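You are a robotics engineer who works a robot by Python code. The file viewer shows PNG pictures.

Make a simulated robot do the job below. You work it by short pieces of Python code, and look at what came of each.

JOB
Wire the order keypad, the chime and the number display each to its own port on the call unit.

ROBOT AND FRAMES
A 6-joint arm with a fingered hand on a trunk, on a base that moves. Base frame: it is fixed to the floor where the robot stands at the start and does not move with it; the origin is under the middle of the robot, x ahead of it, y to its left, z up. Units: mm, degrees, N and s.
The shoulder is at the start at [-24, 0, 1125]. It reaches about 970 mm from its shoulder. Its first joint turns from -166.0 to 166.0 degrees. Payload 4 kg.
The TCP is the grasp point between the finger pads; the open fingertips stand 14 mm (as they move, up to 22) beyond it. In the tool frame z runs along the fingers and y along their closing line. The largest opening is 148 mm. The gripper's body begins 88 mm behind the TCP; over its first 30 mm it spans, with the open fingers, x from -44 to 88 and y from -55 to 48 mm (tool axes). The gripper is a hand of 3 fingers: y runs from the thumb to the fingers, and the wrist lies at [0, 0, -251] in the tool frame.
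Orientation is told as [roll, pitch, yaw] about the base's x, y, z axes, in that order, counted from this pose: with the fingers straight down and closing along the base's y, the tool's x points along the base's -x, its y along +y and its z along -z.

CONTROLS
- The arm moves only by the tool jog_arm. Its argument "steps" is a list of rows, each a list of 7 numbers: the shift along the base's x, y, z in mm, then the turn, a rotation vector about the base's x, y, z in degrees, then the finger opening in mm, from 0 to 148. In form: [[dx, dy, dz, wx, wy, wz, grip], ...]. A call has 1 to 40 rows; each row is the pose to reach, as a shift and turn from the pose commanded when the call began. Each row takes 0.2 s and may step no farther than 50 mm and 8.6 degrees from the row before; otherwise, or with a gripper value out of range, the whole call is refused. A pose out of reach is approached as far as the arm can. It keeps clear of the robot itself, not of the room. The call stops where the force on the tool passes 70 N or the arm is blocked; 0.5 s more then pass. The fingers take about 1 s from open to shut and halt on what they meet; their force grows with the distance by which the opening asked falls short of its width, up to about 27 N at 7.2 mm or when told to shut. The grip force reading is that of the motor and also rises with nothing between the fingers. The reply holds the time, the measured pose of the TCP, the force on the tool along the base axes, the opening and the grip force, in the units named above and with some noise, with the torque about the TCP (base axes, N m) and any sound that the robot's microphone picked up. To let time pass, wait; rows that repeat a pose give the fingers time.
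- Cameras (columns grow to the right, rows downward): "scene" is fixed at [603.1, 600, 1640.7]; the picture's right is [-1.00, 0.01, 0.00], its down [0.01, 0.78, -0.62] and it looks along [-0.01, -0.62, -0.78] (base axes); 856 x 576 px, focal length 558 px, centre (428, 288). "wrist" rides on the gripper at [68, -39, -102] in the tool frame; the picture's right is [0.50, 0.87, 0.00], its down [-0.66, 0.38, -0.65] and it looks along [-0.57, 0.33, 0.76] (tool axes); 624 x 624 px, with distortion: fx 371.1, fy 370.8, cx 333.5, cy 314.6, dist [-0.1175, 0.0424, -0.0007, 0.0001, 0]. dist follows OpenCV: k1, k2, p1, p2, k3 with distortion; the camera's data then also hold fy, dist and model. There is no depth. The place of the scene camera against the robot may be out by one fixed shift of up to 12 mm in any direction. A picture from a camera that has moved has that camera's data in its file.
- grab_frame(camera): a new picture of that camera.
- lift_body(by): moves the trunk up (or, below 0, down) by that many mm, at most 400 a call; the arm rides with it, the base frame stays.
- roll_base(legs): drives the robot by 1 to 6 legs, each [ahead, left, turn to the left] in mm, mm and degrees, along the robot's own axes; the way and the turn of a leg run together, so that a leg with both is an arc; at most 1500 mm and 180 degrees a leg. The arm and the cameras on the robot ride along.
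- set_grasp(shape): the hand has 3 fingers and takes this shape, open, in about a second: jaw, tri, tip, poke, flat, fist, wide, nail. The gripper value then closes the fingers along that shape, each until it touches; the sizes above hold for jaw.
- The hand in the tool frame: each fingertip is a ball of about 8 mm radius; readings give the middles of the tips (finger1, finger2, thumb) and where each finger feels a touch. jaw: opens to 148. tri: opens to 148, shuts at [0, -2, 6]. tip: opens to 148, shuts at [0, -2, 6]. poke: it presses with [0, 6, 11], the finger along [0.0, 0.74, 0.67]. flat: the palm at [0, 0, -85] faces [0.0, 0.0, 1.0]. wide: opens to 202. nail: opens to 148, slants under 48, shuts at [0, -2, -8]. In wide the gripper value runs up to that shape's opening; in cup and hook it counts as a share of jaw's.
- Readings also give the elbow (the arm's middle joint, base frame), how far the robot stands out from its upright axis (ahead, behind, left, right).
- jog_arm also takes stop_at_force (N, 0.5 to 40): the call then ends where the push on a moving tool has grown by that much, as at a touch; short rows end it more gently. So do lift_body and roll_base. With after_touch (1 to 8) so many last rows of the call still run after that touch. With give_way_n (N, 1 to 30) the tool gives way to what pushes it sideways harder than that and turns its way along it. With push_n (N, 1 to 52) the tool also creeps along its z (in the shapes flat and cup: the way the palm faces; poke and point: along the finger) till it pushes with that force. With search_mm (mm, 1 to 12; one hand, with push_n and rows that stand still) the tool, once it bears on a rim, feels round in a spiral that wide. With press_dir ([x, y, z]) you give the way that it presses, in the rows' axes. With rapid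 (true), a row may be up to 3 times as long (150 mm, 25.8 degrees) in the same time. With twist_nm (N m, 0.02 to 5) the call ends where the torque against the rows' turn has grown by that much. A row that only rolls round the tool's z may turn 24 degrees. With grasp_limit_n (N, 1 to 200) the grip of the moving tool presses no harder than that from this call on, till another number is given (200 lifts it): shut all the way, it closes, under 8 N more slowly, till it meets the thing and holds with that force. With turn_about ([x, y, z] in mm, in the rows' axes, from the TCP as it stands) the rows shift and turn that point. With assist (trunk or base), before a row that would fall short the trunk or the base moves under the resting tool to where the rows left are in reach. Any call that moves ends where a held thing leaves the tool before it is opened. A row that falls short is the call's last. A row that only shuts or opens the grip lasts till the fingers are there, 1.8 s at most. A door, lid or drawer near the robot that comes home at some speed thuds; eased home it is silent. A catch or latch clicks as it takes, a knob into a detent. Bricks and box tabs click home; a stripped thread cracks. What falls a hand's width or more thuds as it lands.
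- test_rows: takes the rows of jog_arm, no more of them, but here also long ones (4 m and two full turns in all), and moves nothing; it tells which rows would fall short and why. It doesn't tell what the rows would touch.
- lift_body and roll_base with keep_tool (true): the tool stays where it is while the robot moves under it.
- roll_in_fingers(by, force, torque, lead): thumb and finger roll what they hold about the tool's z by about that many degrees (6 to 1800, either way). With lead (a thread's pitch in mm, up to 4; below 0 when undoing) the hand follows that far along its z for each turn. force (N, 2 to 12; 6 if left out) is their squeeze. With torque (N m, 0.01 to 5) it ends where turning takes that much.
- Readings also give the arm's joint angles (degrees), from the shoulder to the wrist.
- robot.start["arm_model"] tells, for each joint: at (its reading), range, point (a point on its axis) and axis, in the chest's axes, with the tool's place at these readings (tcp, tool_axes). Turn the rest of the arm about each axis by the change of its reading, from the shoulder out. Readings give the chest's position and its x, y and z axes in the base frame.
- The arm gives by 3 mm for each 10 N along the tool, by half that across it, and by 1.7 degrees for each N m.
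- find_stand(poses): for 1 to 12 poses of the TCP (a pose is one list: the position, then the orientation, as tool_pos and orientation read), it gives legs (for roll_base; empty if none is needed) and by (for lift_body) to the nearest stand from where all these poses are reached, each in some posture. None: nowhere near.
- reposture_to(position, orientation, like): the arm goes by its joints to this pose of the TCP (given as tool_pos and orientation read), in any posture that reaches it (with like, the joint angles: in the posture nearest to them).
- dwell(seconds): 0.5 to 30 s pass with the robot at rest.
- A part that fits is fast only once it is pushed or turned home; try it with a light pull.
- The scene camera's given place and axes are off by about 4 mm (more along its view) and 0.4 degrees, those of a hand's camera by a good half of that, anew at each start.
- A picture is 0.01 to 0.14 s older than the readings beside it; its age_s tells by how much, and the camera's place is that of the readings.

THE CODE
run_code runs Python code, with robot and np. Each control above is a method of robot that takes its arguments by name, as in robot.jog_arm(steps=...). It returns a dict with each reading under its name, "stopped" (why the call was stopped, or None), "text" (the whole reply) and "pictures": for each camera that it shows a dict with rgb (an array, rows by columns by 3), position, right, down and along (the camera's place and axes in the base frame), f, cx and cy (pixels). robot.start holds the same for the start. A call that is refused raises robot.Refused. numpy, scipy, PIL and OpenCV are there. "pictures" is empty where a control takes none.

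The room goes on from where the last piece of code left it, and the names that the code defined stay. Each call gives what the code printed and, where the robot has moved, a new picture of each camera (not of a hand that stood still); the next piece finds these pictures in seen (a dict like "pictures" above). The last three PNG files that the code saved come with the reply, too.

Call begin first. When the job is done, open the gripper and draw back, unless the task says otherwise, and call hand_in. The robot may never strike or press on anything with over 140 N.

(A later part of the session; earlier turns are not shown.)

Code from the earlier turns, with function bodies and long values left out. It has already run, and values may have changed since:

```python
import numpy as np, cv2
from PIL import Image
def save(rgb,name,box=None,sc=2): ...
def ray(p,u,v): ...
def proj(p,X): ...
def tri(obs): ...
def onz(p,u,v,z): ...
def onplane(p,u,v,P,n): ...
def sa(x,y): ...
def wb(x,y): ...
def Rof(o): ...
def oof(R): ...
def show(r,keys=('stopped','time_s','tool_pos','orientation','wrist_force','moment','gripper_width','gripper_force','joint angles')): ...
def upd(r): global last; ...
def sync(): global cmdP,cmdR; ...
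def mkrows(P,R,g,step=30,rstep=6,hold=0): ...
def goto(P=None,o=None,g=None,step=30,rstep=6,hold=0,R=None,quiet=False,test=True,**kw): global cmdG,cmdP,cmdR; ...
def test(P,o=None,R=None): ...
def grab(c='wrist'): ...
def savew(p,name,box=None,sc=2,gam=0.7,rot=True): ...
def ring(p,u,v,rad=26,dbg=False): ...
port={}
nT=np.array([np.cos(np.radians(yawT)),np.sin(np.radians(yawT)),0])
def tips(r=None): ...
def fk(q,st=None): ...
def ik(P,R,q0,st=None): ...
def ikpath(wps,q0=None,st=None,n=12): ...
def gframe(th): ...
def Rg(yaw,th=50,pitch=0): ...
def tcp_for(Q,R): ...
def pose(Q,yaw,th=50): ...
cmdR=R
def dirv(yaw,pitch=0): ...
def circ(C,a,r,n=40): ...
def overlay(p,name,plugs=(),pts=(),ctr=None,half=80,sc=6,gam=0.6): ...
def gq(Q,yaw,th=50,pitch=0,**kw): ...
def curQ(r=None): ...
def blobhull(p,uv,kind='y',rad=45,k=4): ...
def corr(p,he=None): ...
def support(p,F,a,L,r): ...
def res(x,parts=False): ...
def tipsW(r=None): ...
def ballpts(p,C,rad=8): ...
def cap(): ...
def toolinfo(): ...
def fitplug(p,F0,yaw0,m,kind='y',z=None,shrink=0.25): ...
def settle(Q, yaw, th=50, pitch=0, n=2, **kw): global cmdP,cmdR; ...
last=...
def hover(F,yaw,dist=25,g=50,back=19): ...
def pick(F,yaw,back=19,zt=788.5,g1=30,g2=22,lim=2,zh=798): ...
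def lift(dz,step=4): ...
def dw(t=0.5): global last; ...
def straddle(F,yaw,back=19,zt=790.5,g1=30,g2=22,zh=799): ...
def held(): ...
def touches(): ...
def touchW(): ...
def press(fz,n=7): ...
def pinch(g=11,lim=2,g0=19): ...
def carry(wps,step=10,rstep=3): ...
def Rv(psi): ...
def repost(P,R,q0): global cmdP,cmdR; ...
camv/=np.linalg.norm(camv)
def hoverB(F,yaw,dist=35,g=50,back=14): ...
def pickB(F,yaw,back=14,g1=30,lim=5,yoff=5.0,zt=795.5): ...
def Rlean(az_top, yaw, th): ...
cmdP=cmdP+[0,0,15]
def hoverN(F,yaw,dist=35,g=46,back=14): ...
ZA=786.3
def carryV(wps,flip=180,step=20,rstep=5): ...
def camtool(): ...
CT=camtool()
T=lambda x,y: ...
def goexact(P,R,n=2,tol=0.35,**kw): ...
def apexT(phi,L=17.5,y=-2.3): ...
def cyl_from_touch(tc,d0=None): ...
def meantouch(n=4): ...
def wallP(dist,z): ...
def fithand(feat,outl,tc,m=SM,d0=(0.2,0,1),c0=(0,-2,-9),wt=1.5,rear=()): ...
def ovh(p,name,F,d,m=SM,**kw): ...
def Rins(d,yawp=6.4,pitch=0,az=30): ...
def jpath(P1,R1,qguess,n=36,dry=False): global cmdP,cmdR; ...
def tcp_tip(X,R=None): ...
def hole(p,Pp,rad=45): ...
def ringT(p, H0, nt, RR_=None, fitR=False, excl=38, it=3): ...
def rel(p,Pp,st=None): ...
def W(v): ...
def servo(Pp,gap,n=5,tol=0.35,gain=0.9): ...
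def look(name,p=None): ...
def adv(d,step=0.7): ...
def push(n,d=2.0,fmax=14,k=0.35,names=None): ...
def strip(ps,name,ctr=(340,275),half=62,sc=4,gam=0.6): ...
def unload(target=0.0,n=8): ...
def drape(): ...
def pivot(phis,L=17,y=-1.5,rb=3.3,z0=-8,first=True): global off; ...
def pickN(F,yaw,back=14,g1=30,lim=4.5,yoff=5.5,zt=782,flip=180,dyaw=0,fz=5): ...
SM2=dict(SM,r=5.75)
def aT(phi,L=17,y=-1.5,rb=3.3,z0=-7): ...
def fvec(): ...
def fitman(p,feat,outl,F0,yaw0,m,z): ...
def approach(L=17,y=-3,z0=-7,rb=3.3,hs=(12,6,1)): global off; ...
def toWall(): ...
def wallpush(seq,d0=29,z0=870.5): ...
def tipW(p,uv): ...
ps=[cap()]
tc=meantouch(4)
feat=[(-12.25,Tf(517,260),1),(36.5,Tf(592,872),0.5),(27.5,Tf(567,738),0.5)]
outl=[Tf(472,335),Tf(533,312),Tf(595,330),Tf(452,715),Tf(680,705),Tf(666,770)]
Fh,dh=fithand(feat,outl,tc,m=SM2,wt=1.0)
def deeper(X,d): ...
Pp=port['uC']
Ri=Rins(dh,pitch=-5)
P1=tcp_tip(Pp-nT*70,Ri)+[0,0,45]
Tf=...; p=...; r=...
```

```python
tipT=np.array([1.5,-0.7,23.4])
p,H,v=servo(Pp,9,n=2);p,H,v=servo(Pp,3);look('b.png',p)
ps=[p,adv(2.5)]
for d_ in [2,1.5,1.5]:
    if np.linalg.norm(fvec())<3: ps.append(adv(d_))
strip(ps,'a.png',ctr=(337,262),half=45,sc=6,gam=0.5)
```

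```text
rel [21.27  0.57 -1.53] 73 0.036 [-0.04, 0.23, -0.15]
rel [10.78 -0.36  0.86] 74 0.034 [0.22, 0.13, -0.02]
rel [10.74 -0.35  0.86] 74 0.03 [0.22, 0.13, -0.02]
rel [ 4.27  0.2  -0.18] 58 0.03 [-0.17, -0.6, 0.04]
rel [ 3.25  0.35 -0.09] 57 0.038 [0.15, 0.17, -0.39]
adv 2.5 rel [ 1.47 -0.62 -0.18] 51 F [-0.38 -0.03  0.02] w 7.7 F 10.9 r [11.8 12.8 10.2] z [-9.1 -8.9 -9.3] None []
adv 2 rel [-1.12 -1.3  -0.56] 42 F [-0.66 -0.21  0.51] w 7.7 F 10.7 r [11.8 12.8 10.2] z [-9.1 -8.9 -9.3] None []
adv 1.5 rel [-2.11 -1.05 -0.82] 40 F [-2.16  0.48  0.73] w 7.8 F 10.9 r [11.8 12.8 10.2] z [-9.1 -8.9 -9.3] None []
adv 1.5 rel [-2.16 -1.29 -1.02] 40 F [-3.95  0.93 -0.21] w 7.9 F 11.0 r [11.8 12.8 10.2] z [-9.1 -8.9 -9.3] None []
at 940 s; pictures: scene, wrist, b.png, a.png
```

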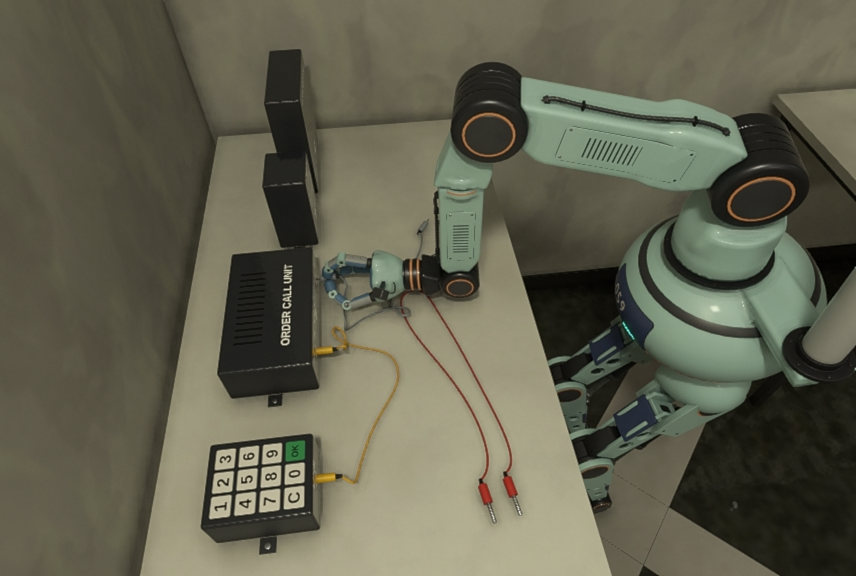

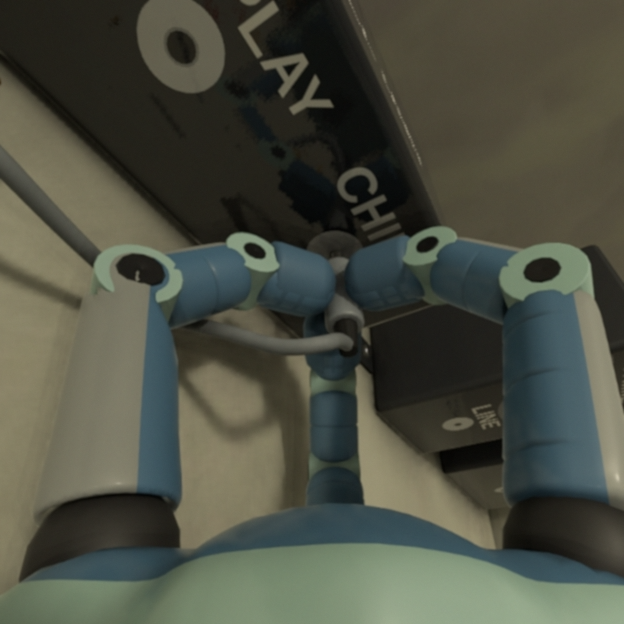

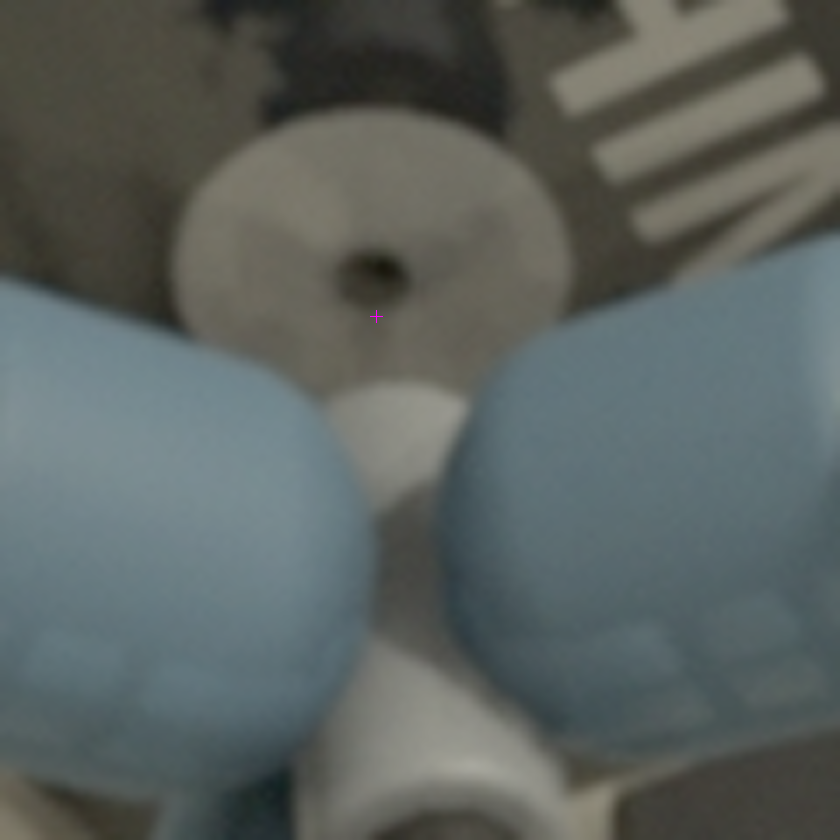

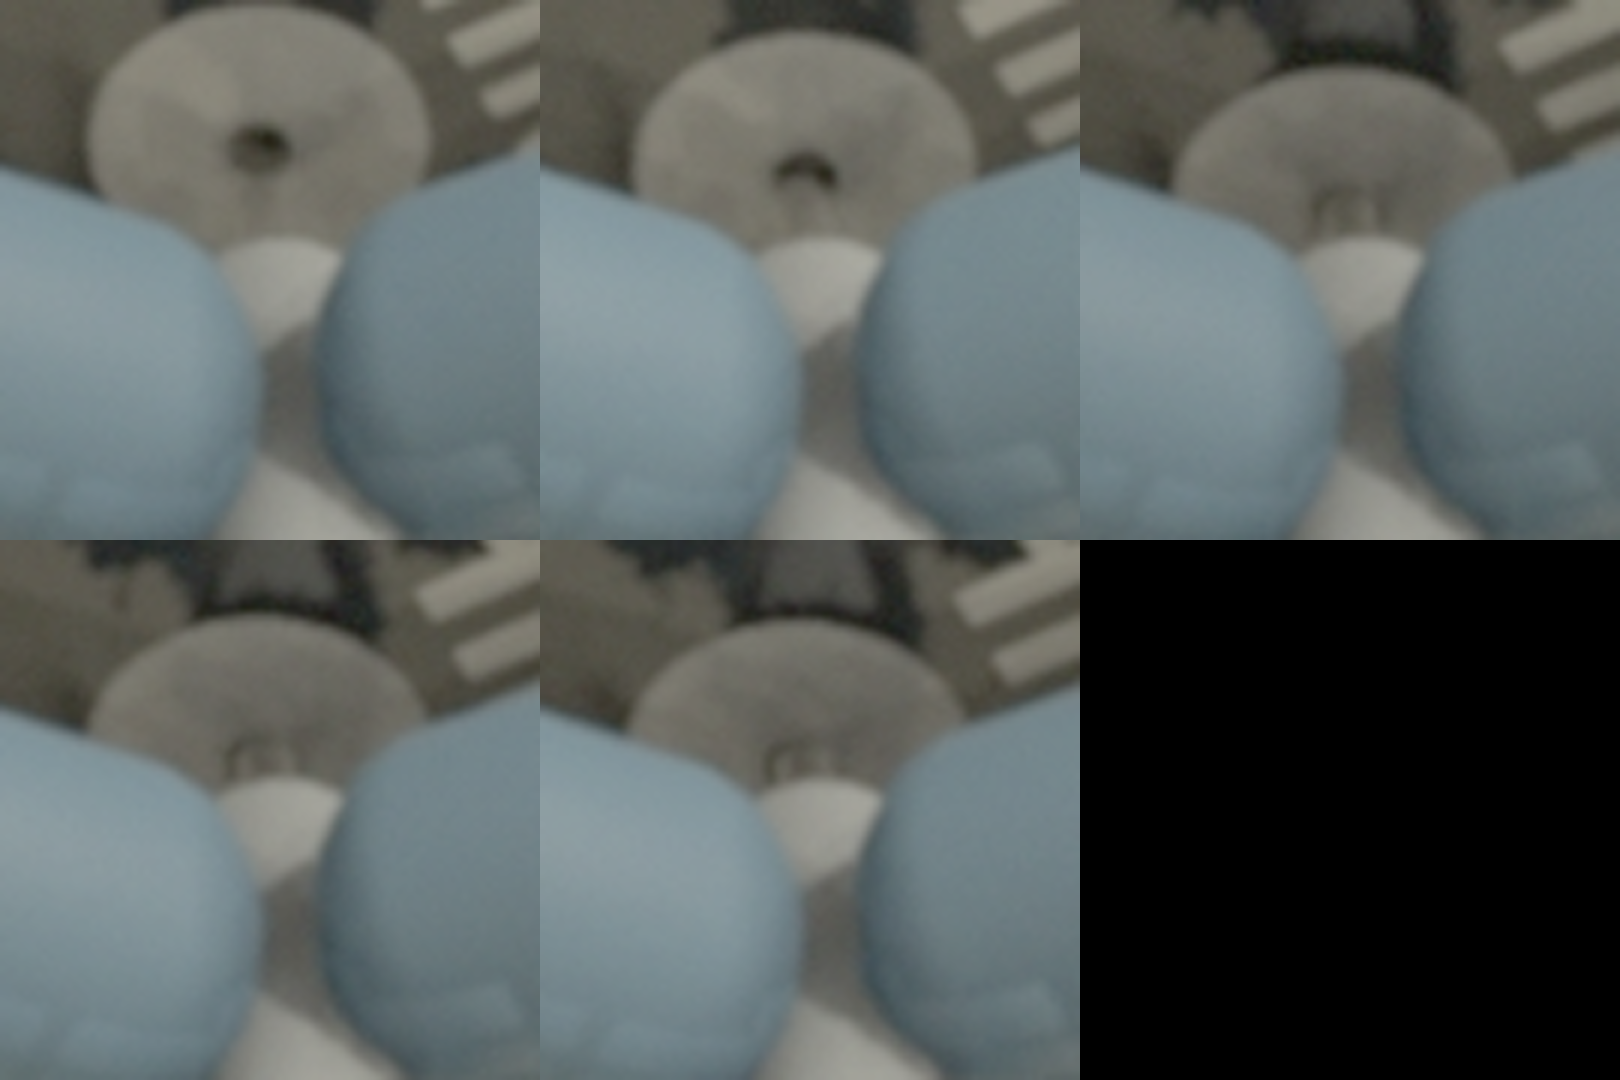

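```python
goto(cmdP+W([0,0,-0.6]),hold=3,quiet=True)
ps=push(3,d=1.8,fmax=8)
goto(hold=5,quiet=True,grasp_limit_n=20);print(fvec(),tips(),touches())
ps+=push(6,d=1.6,fmax=17)
strip(ps,'a.png',ctr=(338,285),half=65,sc=4,gam=0.5);print(touches())
```

```text
push rel [-4.27 -0.55 -0.29] F [-5.5   1.01  0.83] pos -20.0 w 8.0 F 10.8 r [11.8 12.8 10.2] z [-9.1 -8.9 -9.3] None []
push rel [-5.94 -0.65 -0.  ] F [-6.28  0.21  0.24] pos -17.9 w 8.1 F 11.1 r [11.8 12.8 10.2] z [-9.1 -8.9 -9.3] None []
push rel [-6.01 -1.44 -0.43] F [-6.72  0.84  0.19] pos -17.4 w 8.1 F 10.9 r [11.8 12.8 10.2] z [-9.1 -8.9 -9.3] None []
[-6.84  0.9  -0.3 ] w 7.4 F 20.0 r [12.7 12.8 10.2] z [-9.6 -9.6 -9.3] [[6.0, 4.6, -3.8], [-5.0, 3.5, -5.7], [-0.5, -4.8, -3.8]]
push rel [-5.85 -2.25 -0.2 ] F [-11.3   -0.73  -0.02] pos -17.0 w 7.3 F 19.6 r [12.7 12.8 10.2] z [-9.6 -9.6 -9.3] None []
push rel [-6.16 -2.24 -0.12] F [-13.37  -0.72   0.05] pos -17.2 w 7.4 F 19.6 r [12.7 12.8 10.2] z [-9.6 -9.6 -9.3] None []
push rel [-7.66 -1.36  0.39] F [-15.57   1.38   0.07] pos -16.8 w 7.5 F 19.7 r [12.7 12.8 10.2] z [-9.6 -9.6 -9.3] None []
push rel [-7.62 -1.89  0.22] F [-17.76  -0.06   0.48] pos -16.5 w 7.9 F 20.4 r [12.7 12.8  9.6] z [ -9.6  -9.6 -10.1] None []
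[[6.3, 4.0, -2.8], [-5.7, 4.4, -6.2], [-0.5, -4.5, -3.6]]
at 952 s; pictures: scene, wrist, a.png
```

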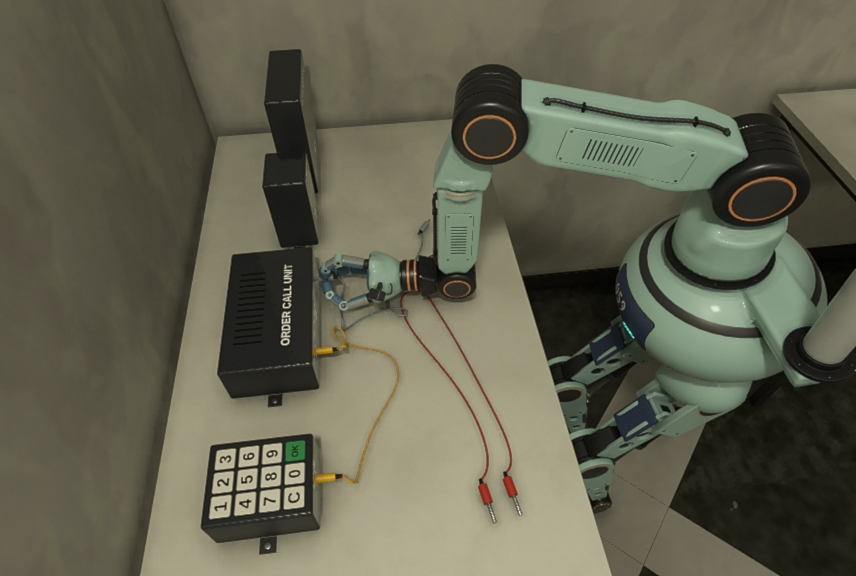

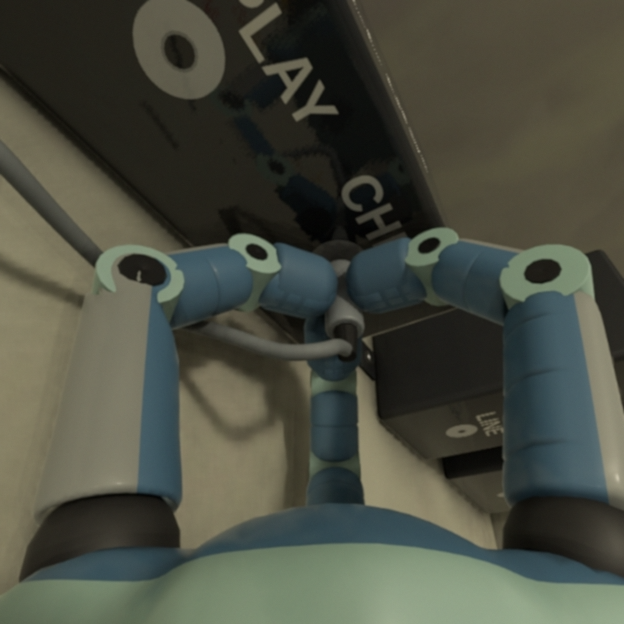

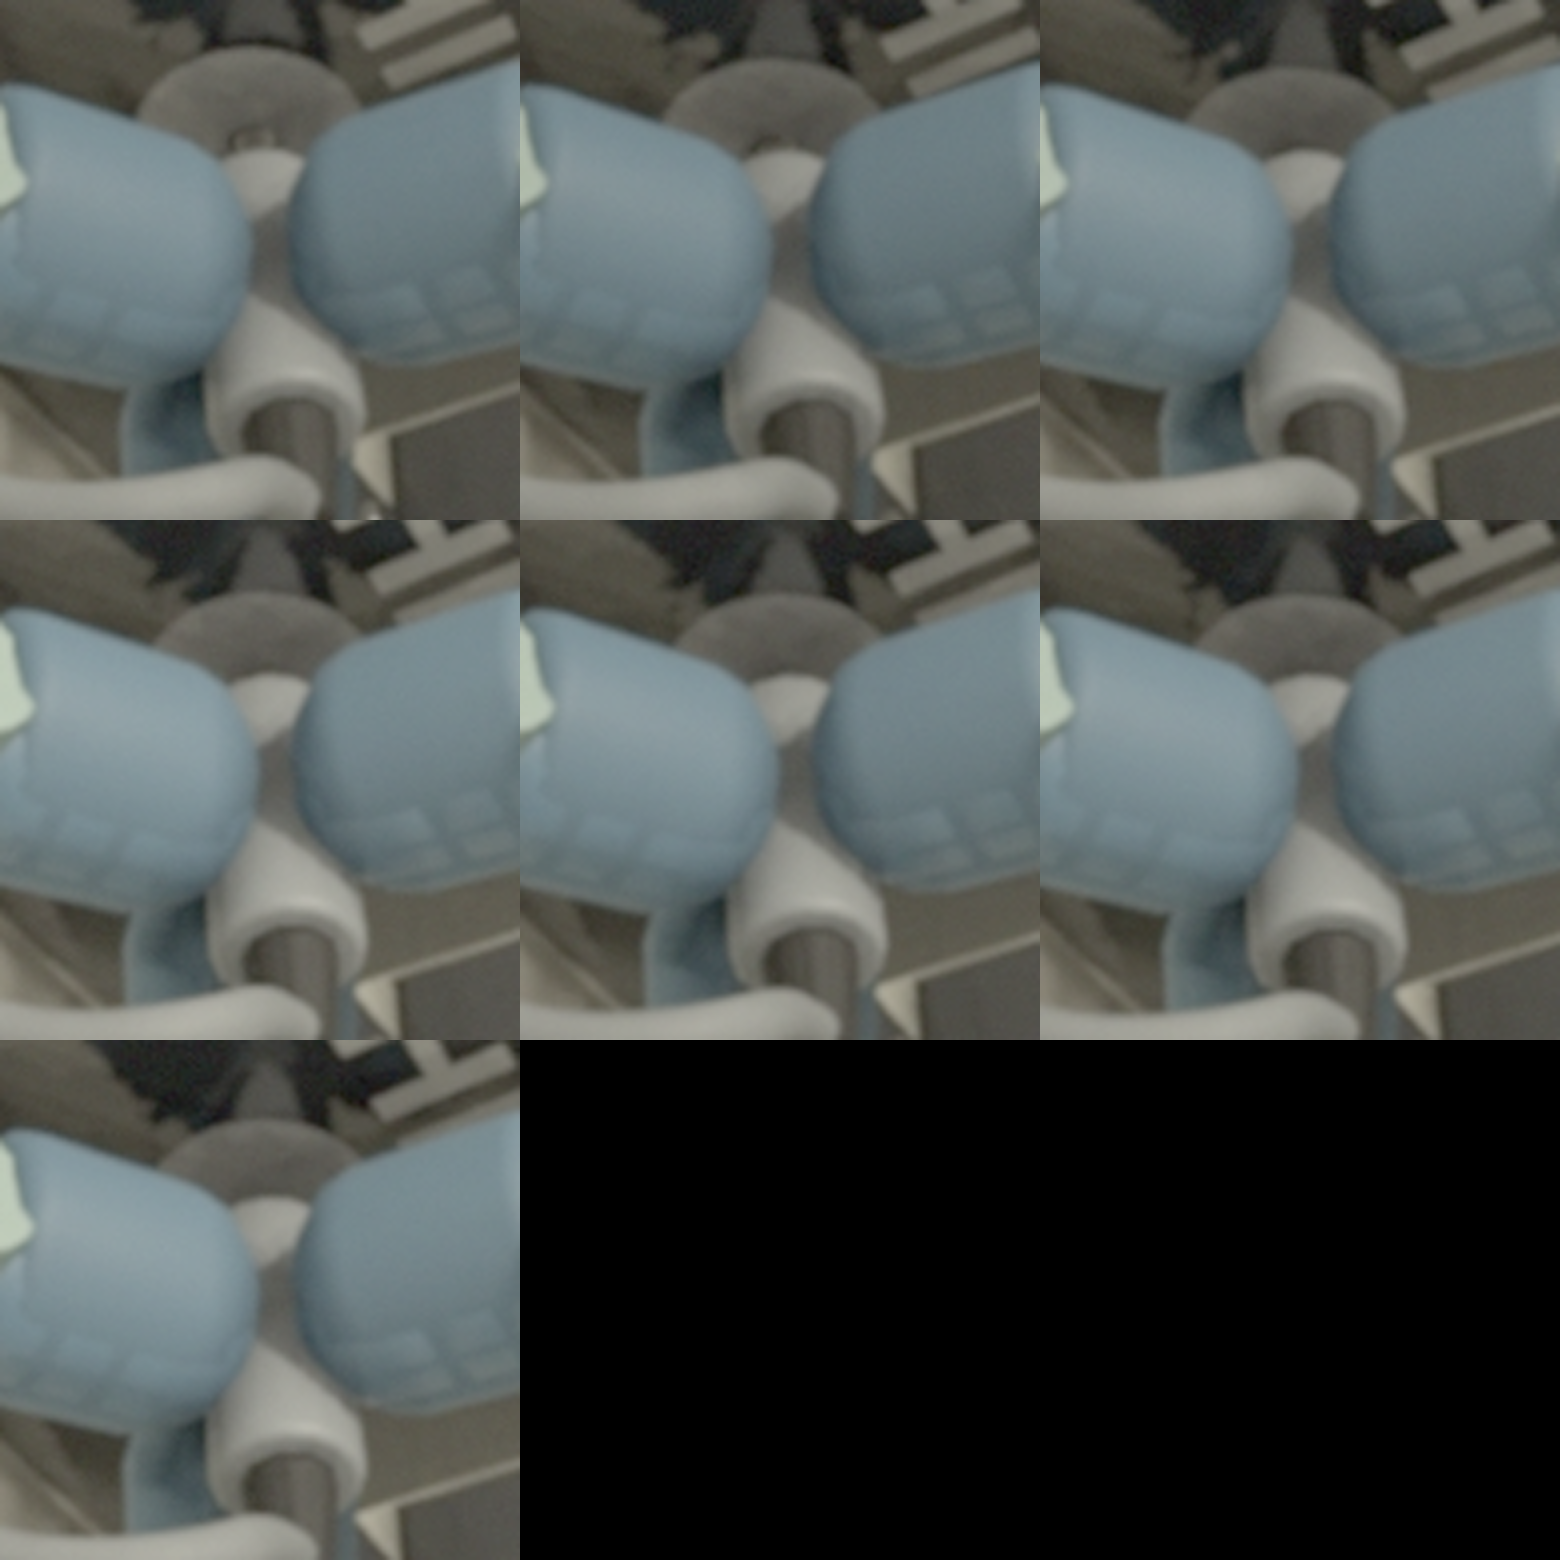

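```python
goto(cmdP+W([0,0,-1.0]),step=0.5,hold=3,quiet=True,grasp_limit_n=24);print(fvec(),last['moment'],tips());ps=[cap()]
ps+=push(4,d=1.4,fmax=23,k=0.15)
strip(ps,'a.png',ctr=(338,285),half=65,sc=4,gam=0.5);print(touches())
```

```text
[-16.88   0.06   0.07] [-0.03, -0.1, 0.04] w 7.8 F 23.5 r [12.7 12.8  9.6] z [ -9.6  -9.6 -10.1]
push rel [-7.81 -2.1   0.23] F [-18.5    0.26   0.12] pos -16.0 w 7.9 F 24.1 r [12.7 12.8  9.6] z [ -9.6  -9.6 -10.1] None []
push rel [-9.89 -1.66  0.74] F [-20.4   -0.24   0.59] pos -14.6 w 8.2 F 24.5 r [12.7 12.8  8.6] z [-9.6 -9.6 -9.5] None []
push rel [-16.39   0.37   1.94] F [-14.61   0.16   0.4 ] pos -10.3 w 8.1 F 24.1 r [12.7 12.8  8.6] z [-9.6 -9.6 -9.5] None []
push rel [-17.03   0.74   2.25] F [-16.03  -0.15   0.69] pos -10.2 w 8.1 F 24.2 r [12.7 12.8  8.6] z [-9.6 -9.6 -9.5] None []
[[4.4, 4.6, -3.1], [-5.8, 3.7, -6.2], [-0.6, -4.3, -4.1]]
at 958 s; pictures: scene, wrist, a.png
```

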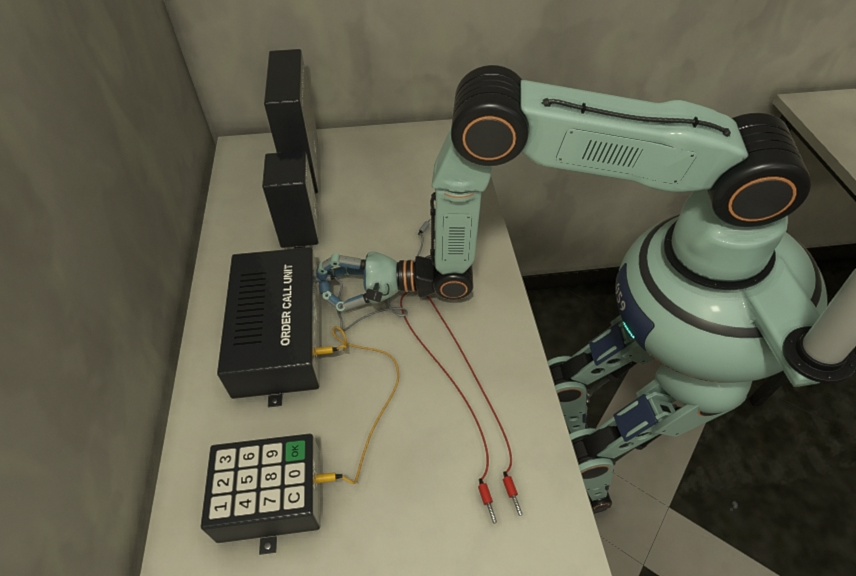

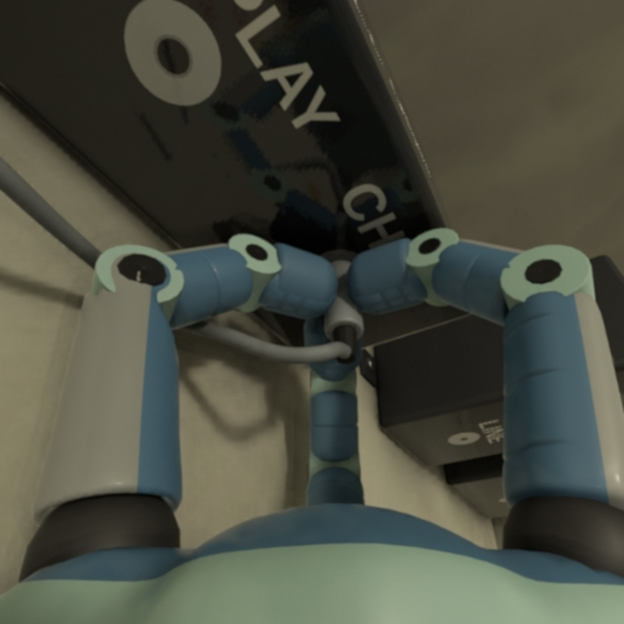

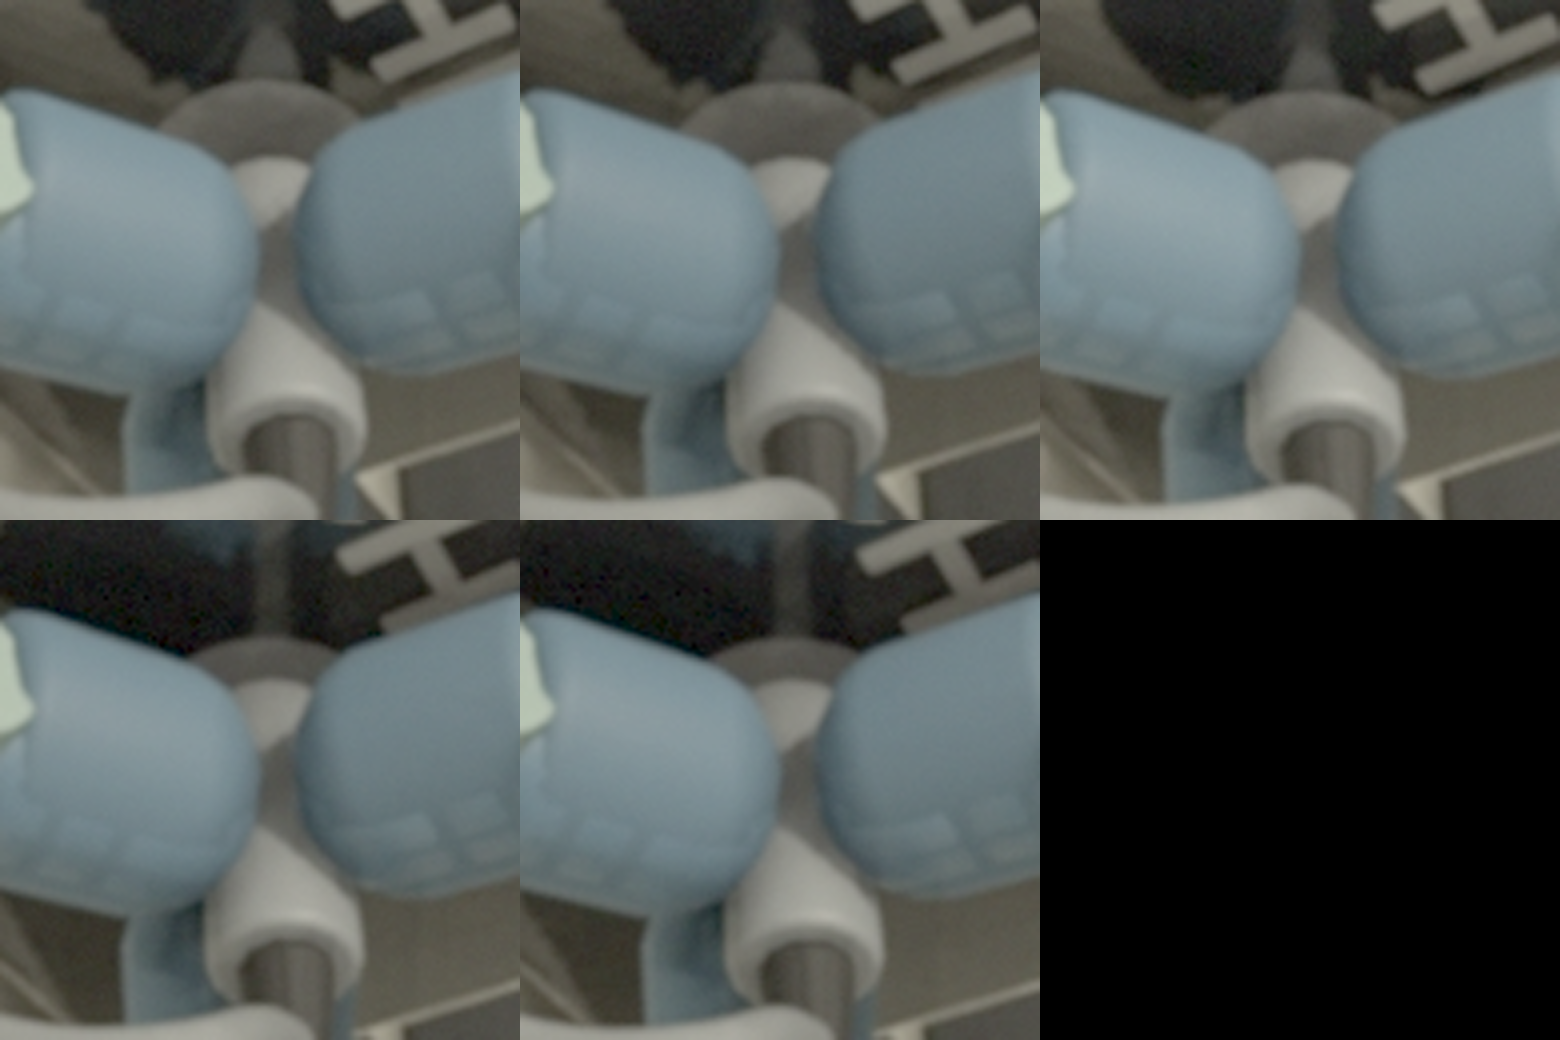

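```python
def finish(m=SM2,g=28,back=(20,30,25),fm=21):
    ps=push(2,d=1.3,fmax=fm)
    unload(n=10);pa=cap();unload(2.5,n=4);pb=cap();unload()
    goto(g=g,hold=4,quiet=True);print(fvec(),tips())
    for d_ in back:
        r=goto(cmdP-nT*d_+[0,0,1],step=6,hold=2,quiet=True,stop_at_force=4);print(r['stopped'],last['wrist_force'])
        if r['stopped']:break
    pc=cap()
    strip([ps[-1],pa,pb],'a.png',ctr=(338,285),half=65,sc=4,gam=0.5)
    overlay(pc,'b.png',ctr=proj(pc,Pp),half=80,sc=6,gam=0.5)
finish()
```

```text
push rel [-12.41  -2.78   0.4 ] F [-21.08  -2.26   0.53] pos -10.0 w 8.2 F 24.1 r [12.7 12.8  8.6] z [-9.6 -9.6 -9.5] None []
unload [-0.21  0.05  0.2 ] -10.8
unload [ 2.06 -0.33  0.32] -10.7
unload [0.13 0.4  0.19] -10.6
[ 0.08 -0.38  0.37] w 28.3 F 0.1 r [22.8 22.2 22.9] z [-7.6 -8.2 -8. ]
None [0.3, 0.3, 0.7]
stopped in row 6: the force on the tool changed by as much as was asked; the commanded pose now lies on the row's line, as far along as the tool got [3.3, -0.8, 0.6]
at 972 s; pictures: scene, wrist, a.png, b.png
```

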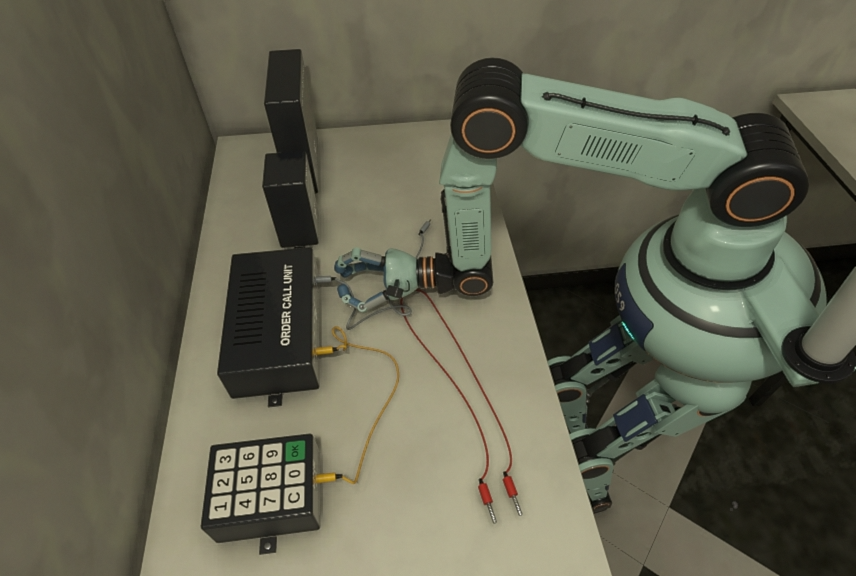

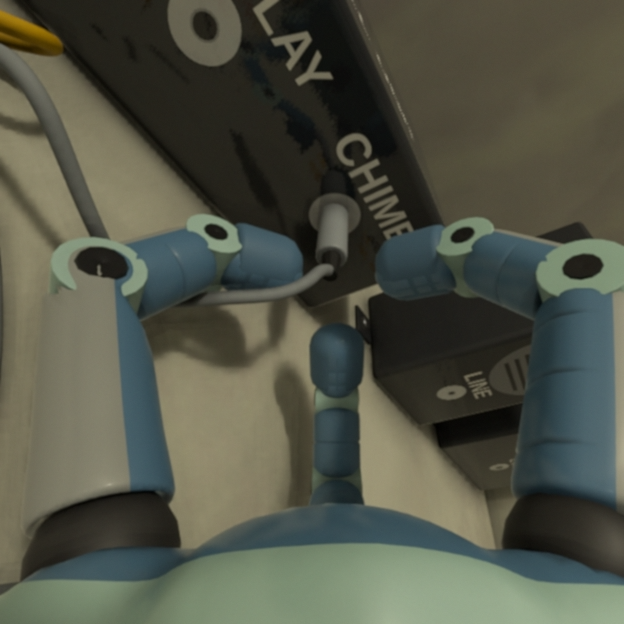

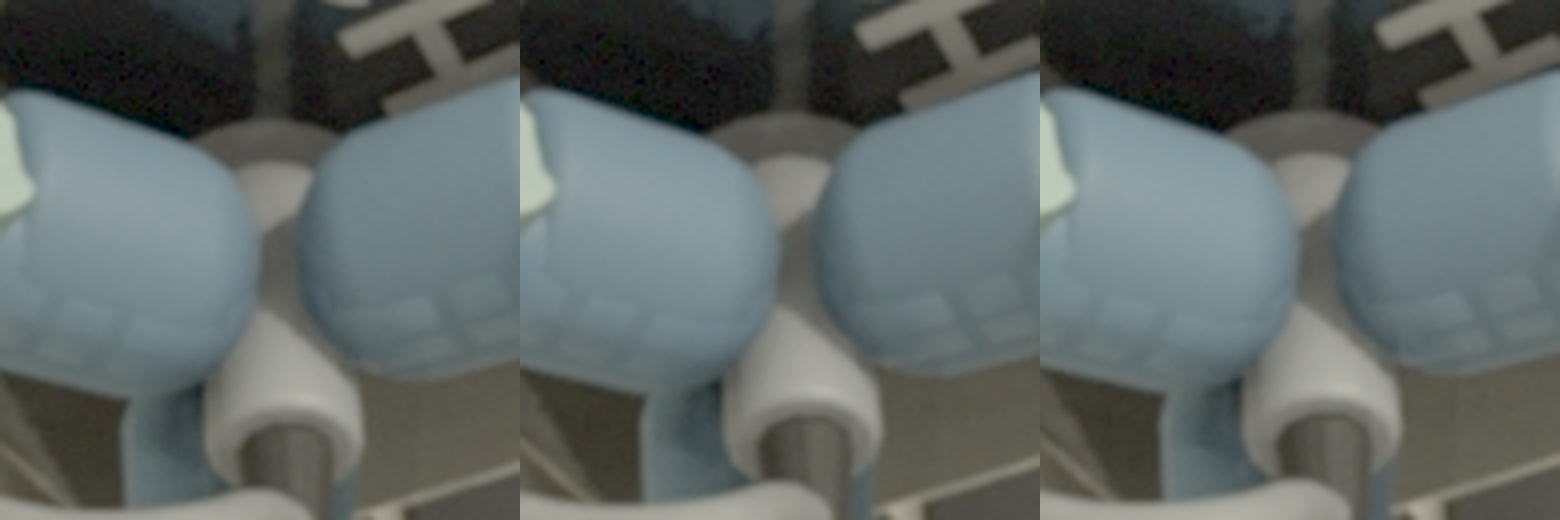

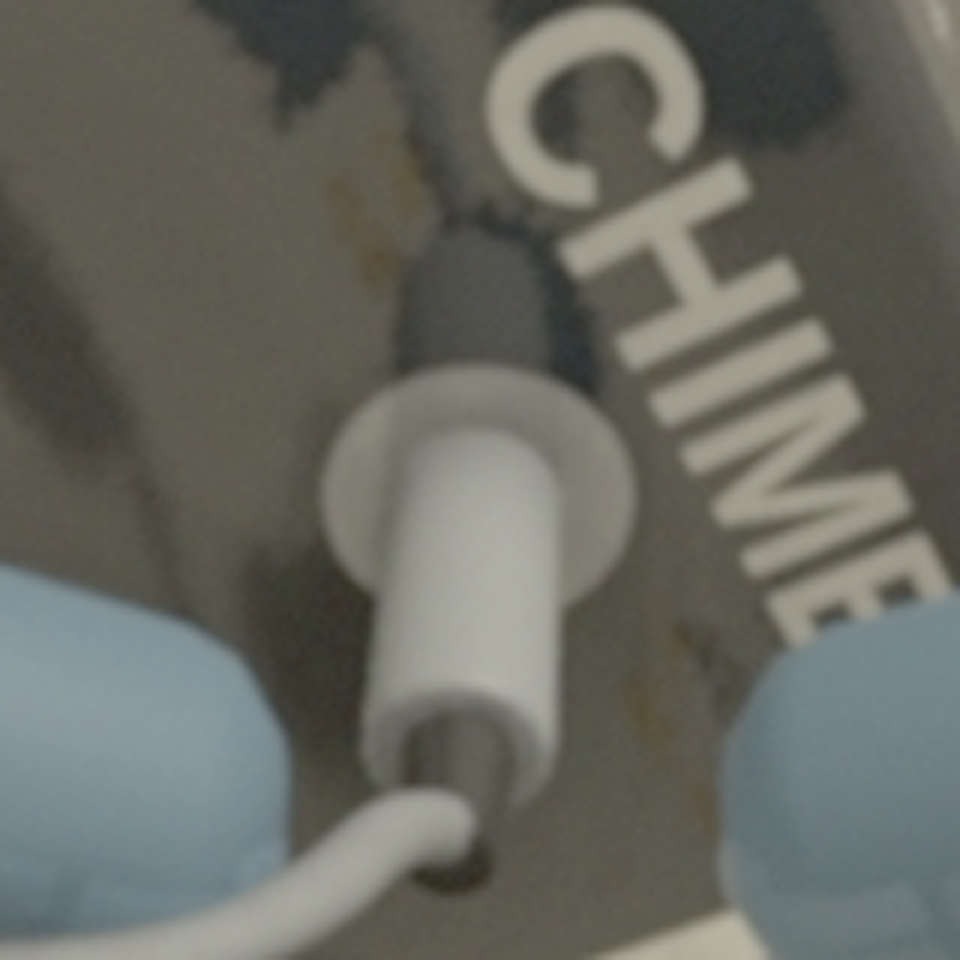

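```python
r=goto(cmdP+nT*4+[0,0,4],step=3,hold=3,quiet=True);print(fvec())
r=goto(cmdP+[0,0,40],step=5,hold=3,quiet=True,stop_at_force=3);print(r['stopped'],fvec())
p=cap()
r=goto(cmdP-nT*40+[0,0,25],step=6,hold=3,quiet=True,stop_at_force=3);print(r['stopped'],fvec(),last['tool_pos'])
save(p,'a.png') if False else Image.fromarray(p['rgb']).save('a.png')
```

```text
[ 0.83 -0.2  -0.17]
None [ 0.47 -0.15  0.02]
None [-0.63 -0.04  0.24] [727.0, -80.6, 895.5]
at 979 s; pictures: scene, wrist, a.png
```

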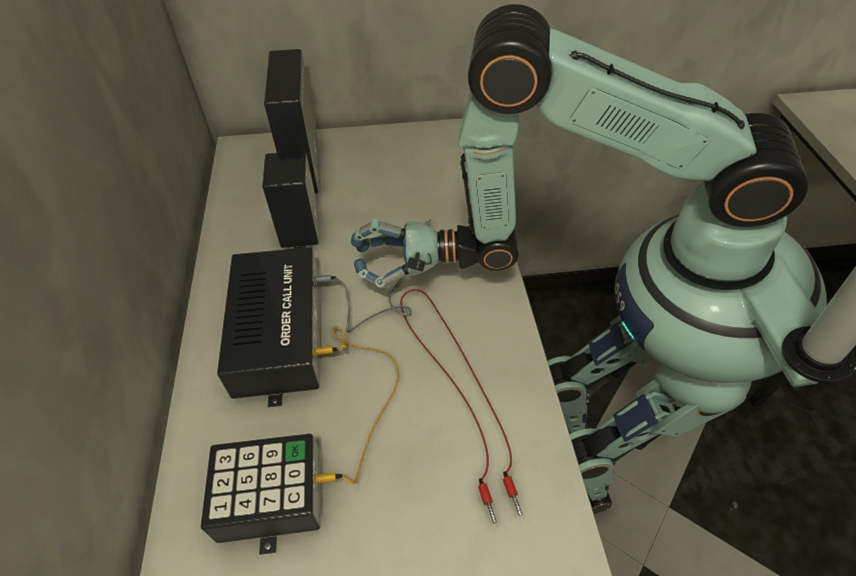

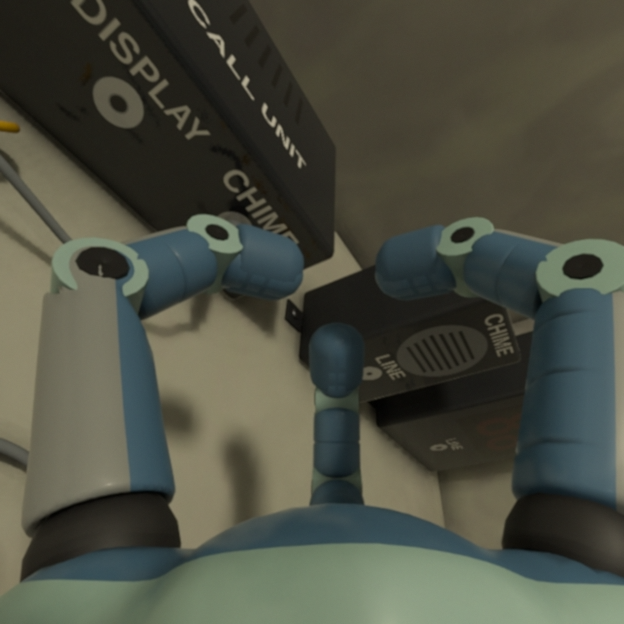

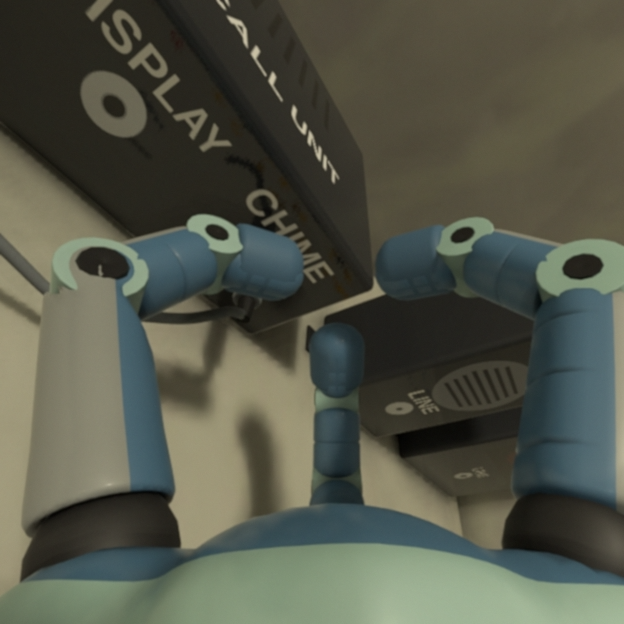

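```python
r=jpath([640,-150,890],Rv(-60),[20,33,0,100,3,38,-45],n=32)
sc=grab('scene')
goto([585,-230,870],R=Rv(20),g=46,step=20,rstep=6,hold=3,quiet=True);print(last['tool_pos'],last['joint angles'])
p=cap();Image.fromarray(cv2.resize((255*(p['rgb']/255.)**0.6).astype(np.uint8),None,fx=2,fy=2,interpolation=cv2.INTER_CUBIC)).save('a.png')
```

```text
jpath [ 16.  55.   0. 126.  -9. -94.  60.] -> [ 22.  33.   0. 102.   5.  38. -49.]
max step 4.8
every row is in reach
{'stopped': None, 'time_s': 985.5, 'tool_pos': [638.2, -149.9, 891.0], 'orientation': [-0.1, 0.5, -59.8], 'wrist_force': [0.2, 0.7, -0.5], 'moment': [-0.01, 0.01, 0.0], 'gripper_width': 27.6, 'gripper_force': 0.1, 'joint angles': [22.0, 32.6, 0.0, 102.2, 4.9, 38.6, -49.8]}
[583.1, -230.5, 870.7] [32.6, 33.0, 0.0, 107.5, 7.4, 33.5, -142.7]
at 989 s; pictures: scene, wrist, a.png
```

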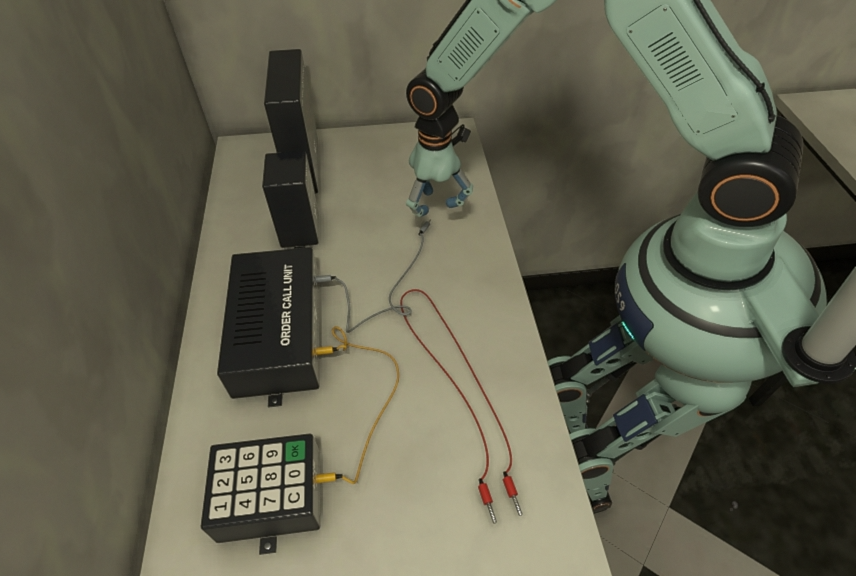

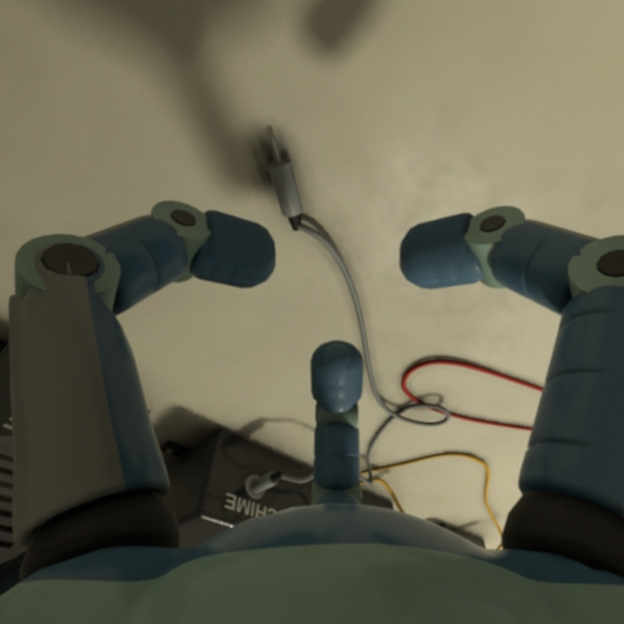

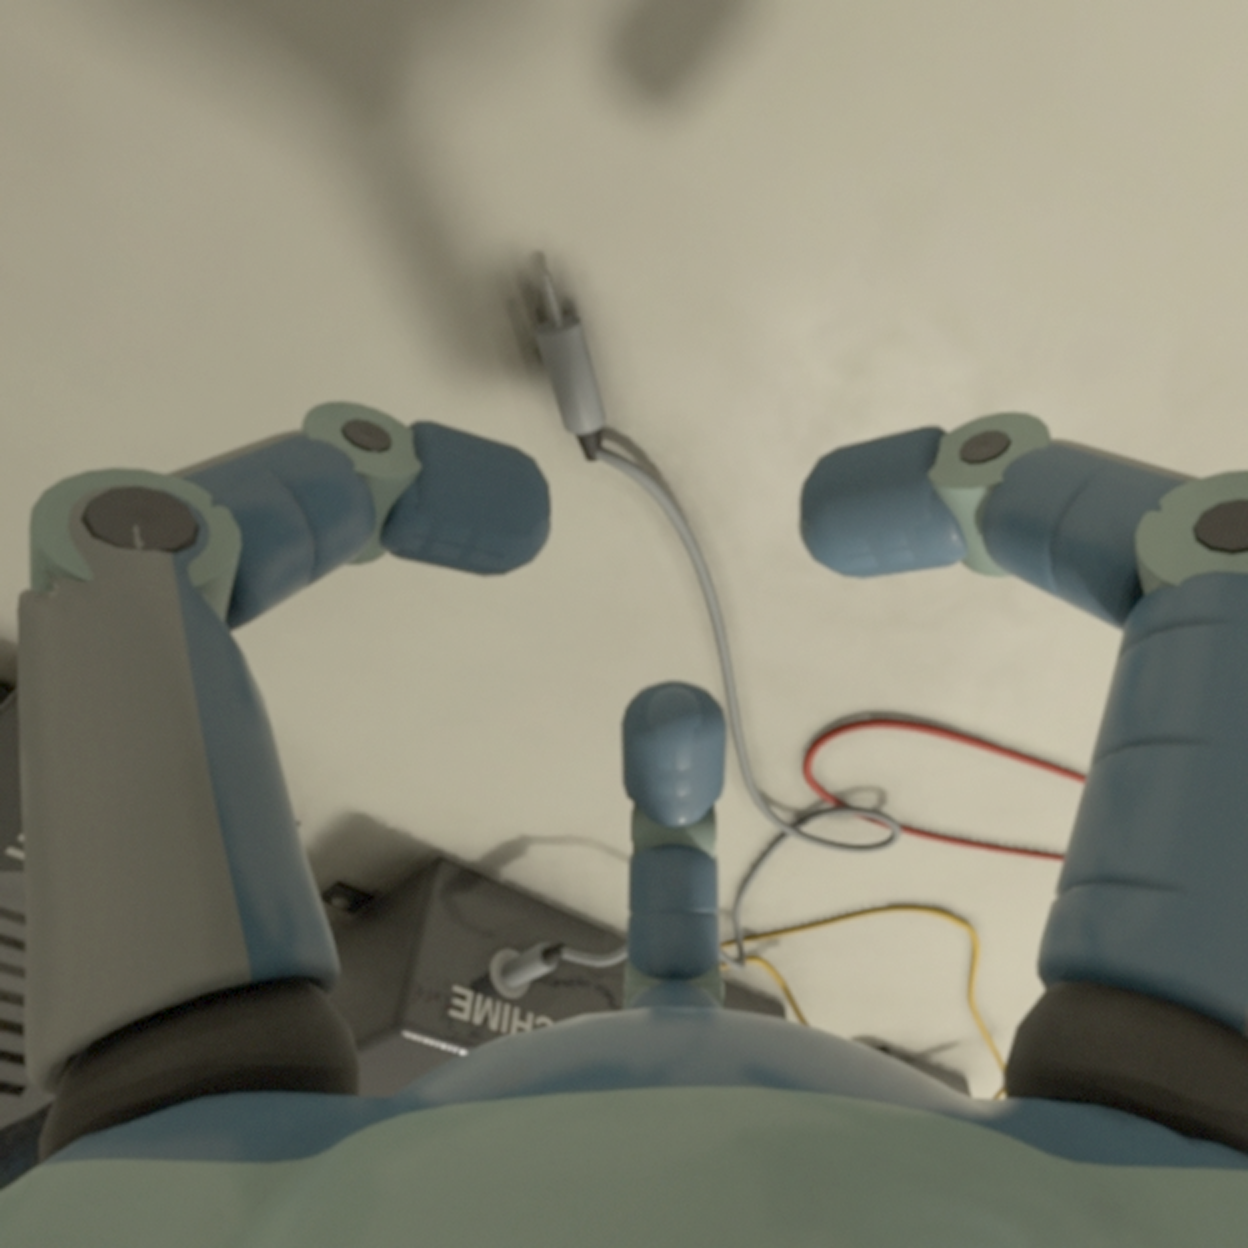

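```python
t2=lambda x,y:((x+0.5)/2-0.5,(y+0.5)/2-0.5)
F,yaw=fitman(p,[(-12.25,t2(540,262),1),(36.5,t2(593,457),1),(0,t2(558,327),1)],[],np.array([575,-270,ZA]),240,SM2,ZA)
print(ik(F-14*dirv(yaw),Rv(45),[32,40,0,100,7,33,-165]))
R=Rv(42);P=F-14*dirv(yaw)+R@camv*35
goto(P,R=R,g=46,hold=3,quiet=True);print(last['joint angles']);p=cap()
Tf=overlay(p,'a.png',[(F,dirv(yaw),SM2)],ctr=proj(p,F-14*dirv(yaw)),half=70,sc=7)
```

```text
fit [ 596.33 -259.25  240.83] [ 1.3  5.1 -0.5 -3.4 -0.9 -2.7]
(array([  33.,   46.,    0.,  100.,    9.,   28., -169.]), 0.0)
[35.2, 42.7, 0.0, 100.6, 8.1, 30.9, -168.1]
at 990 s; pictures: scene, wrist, a.png
```

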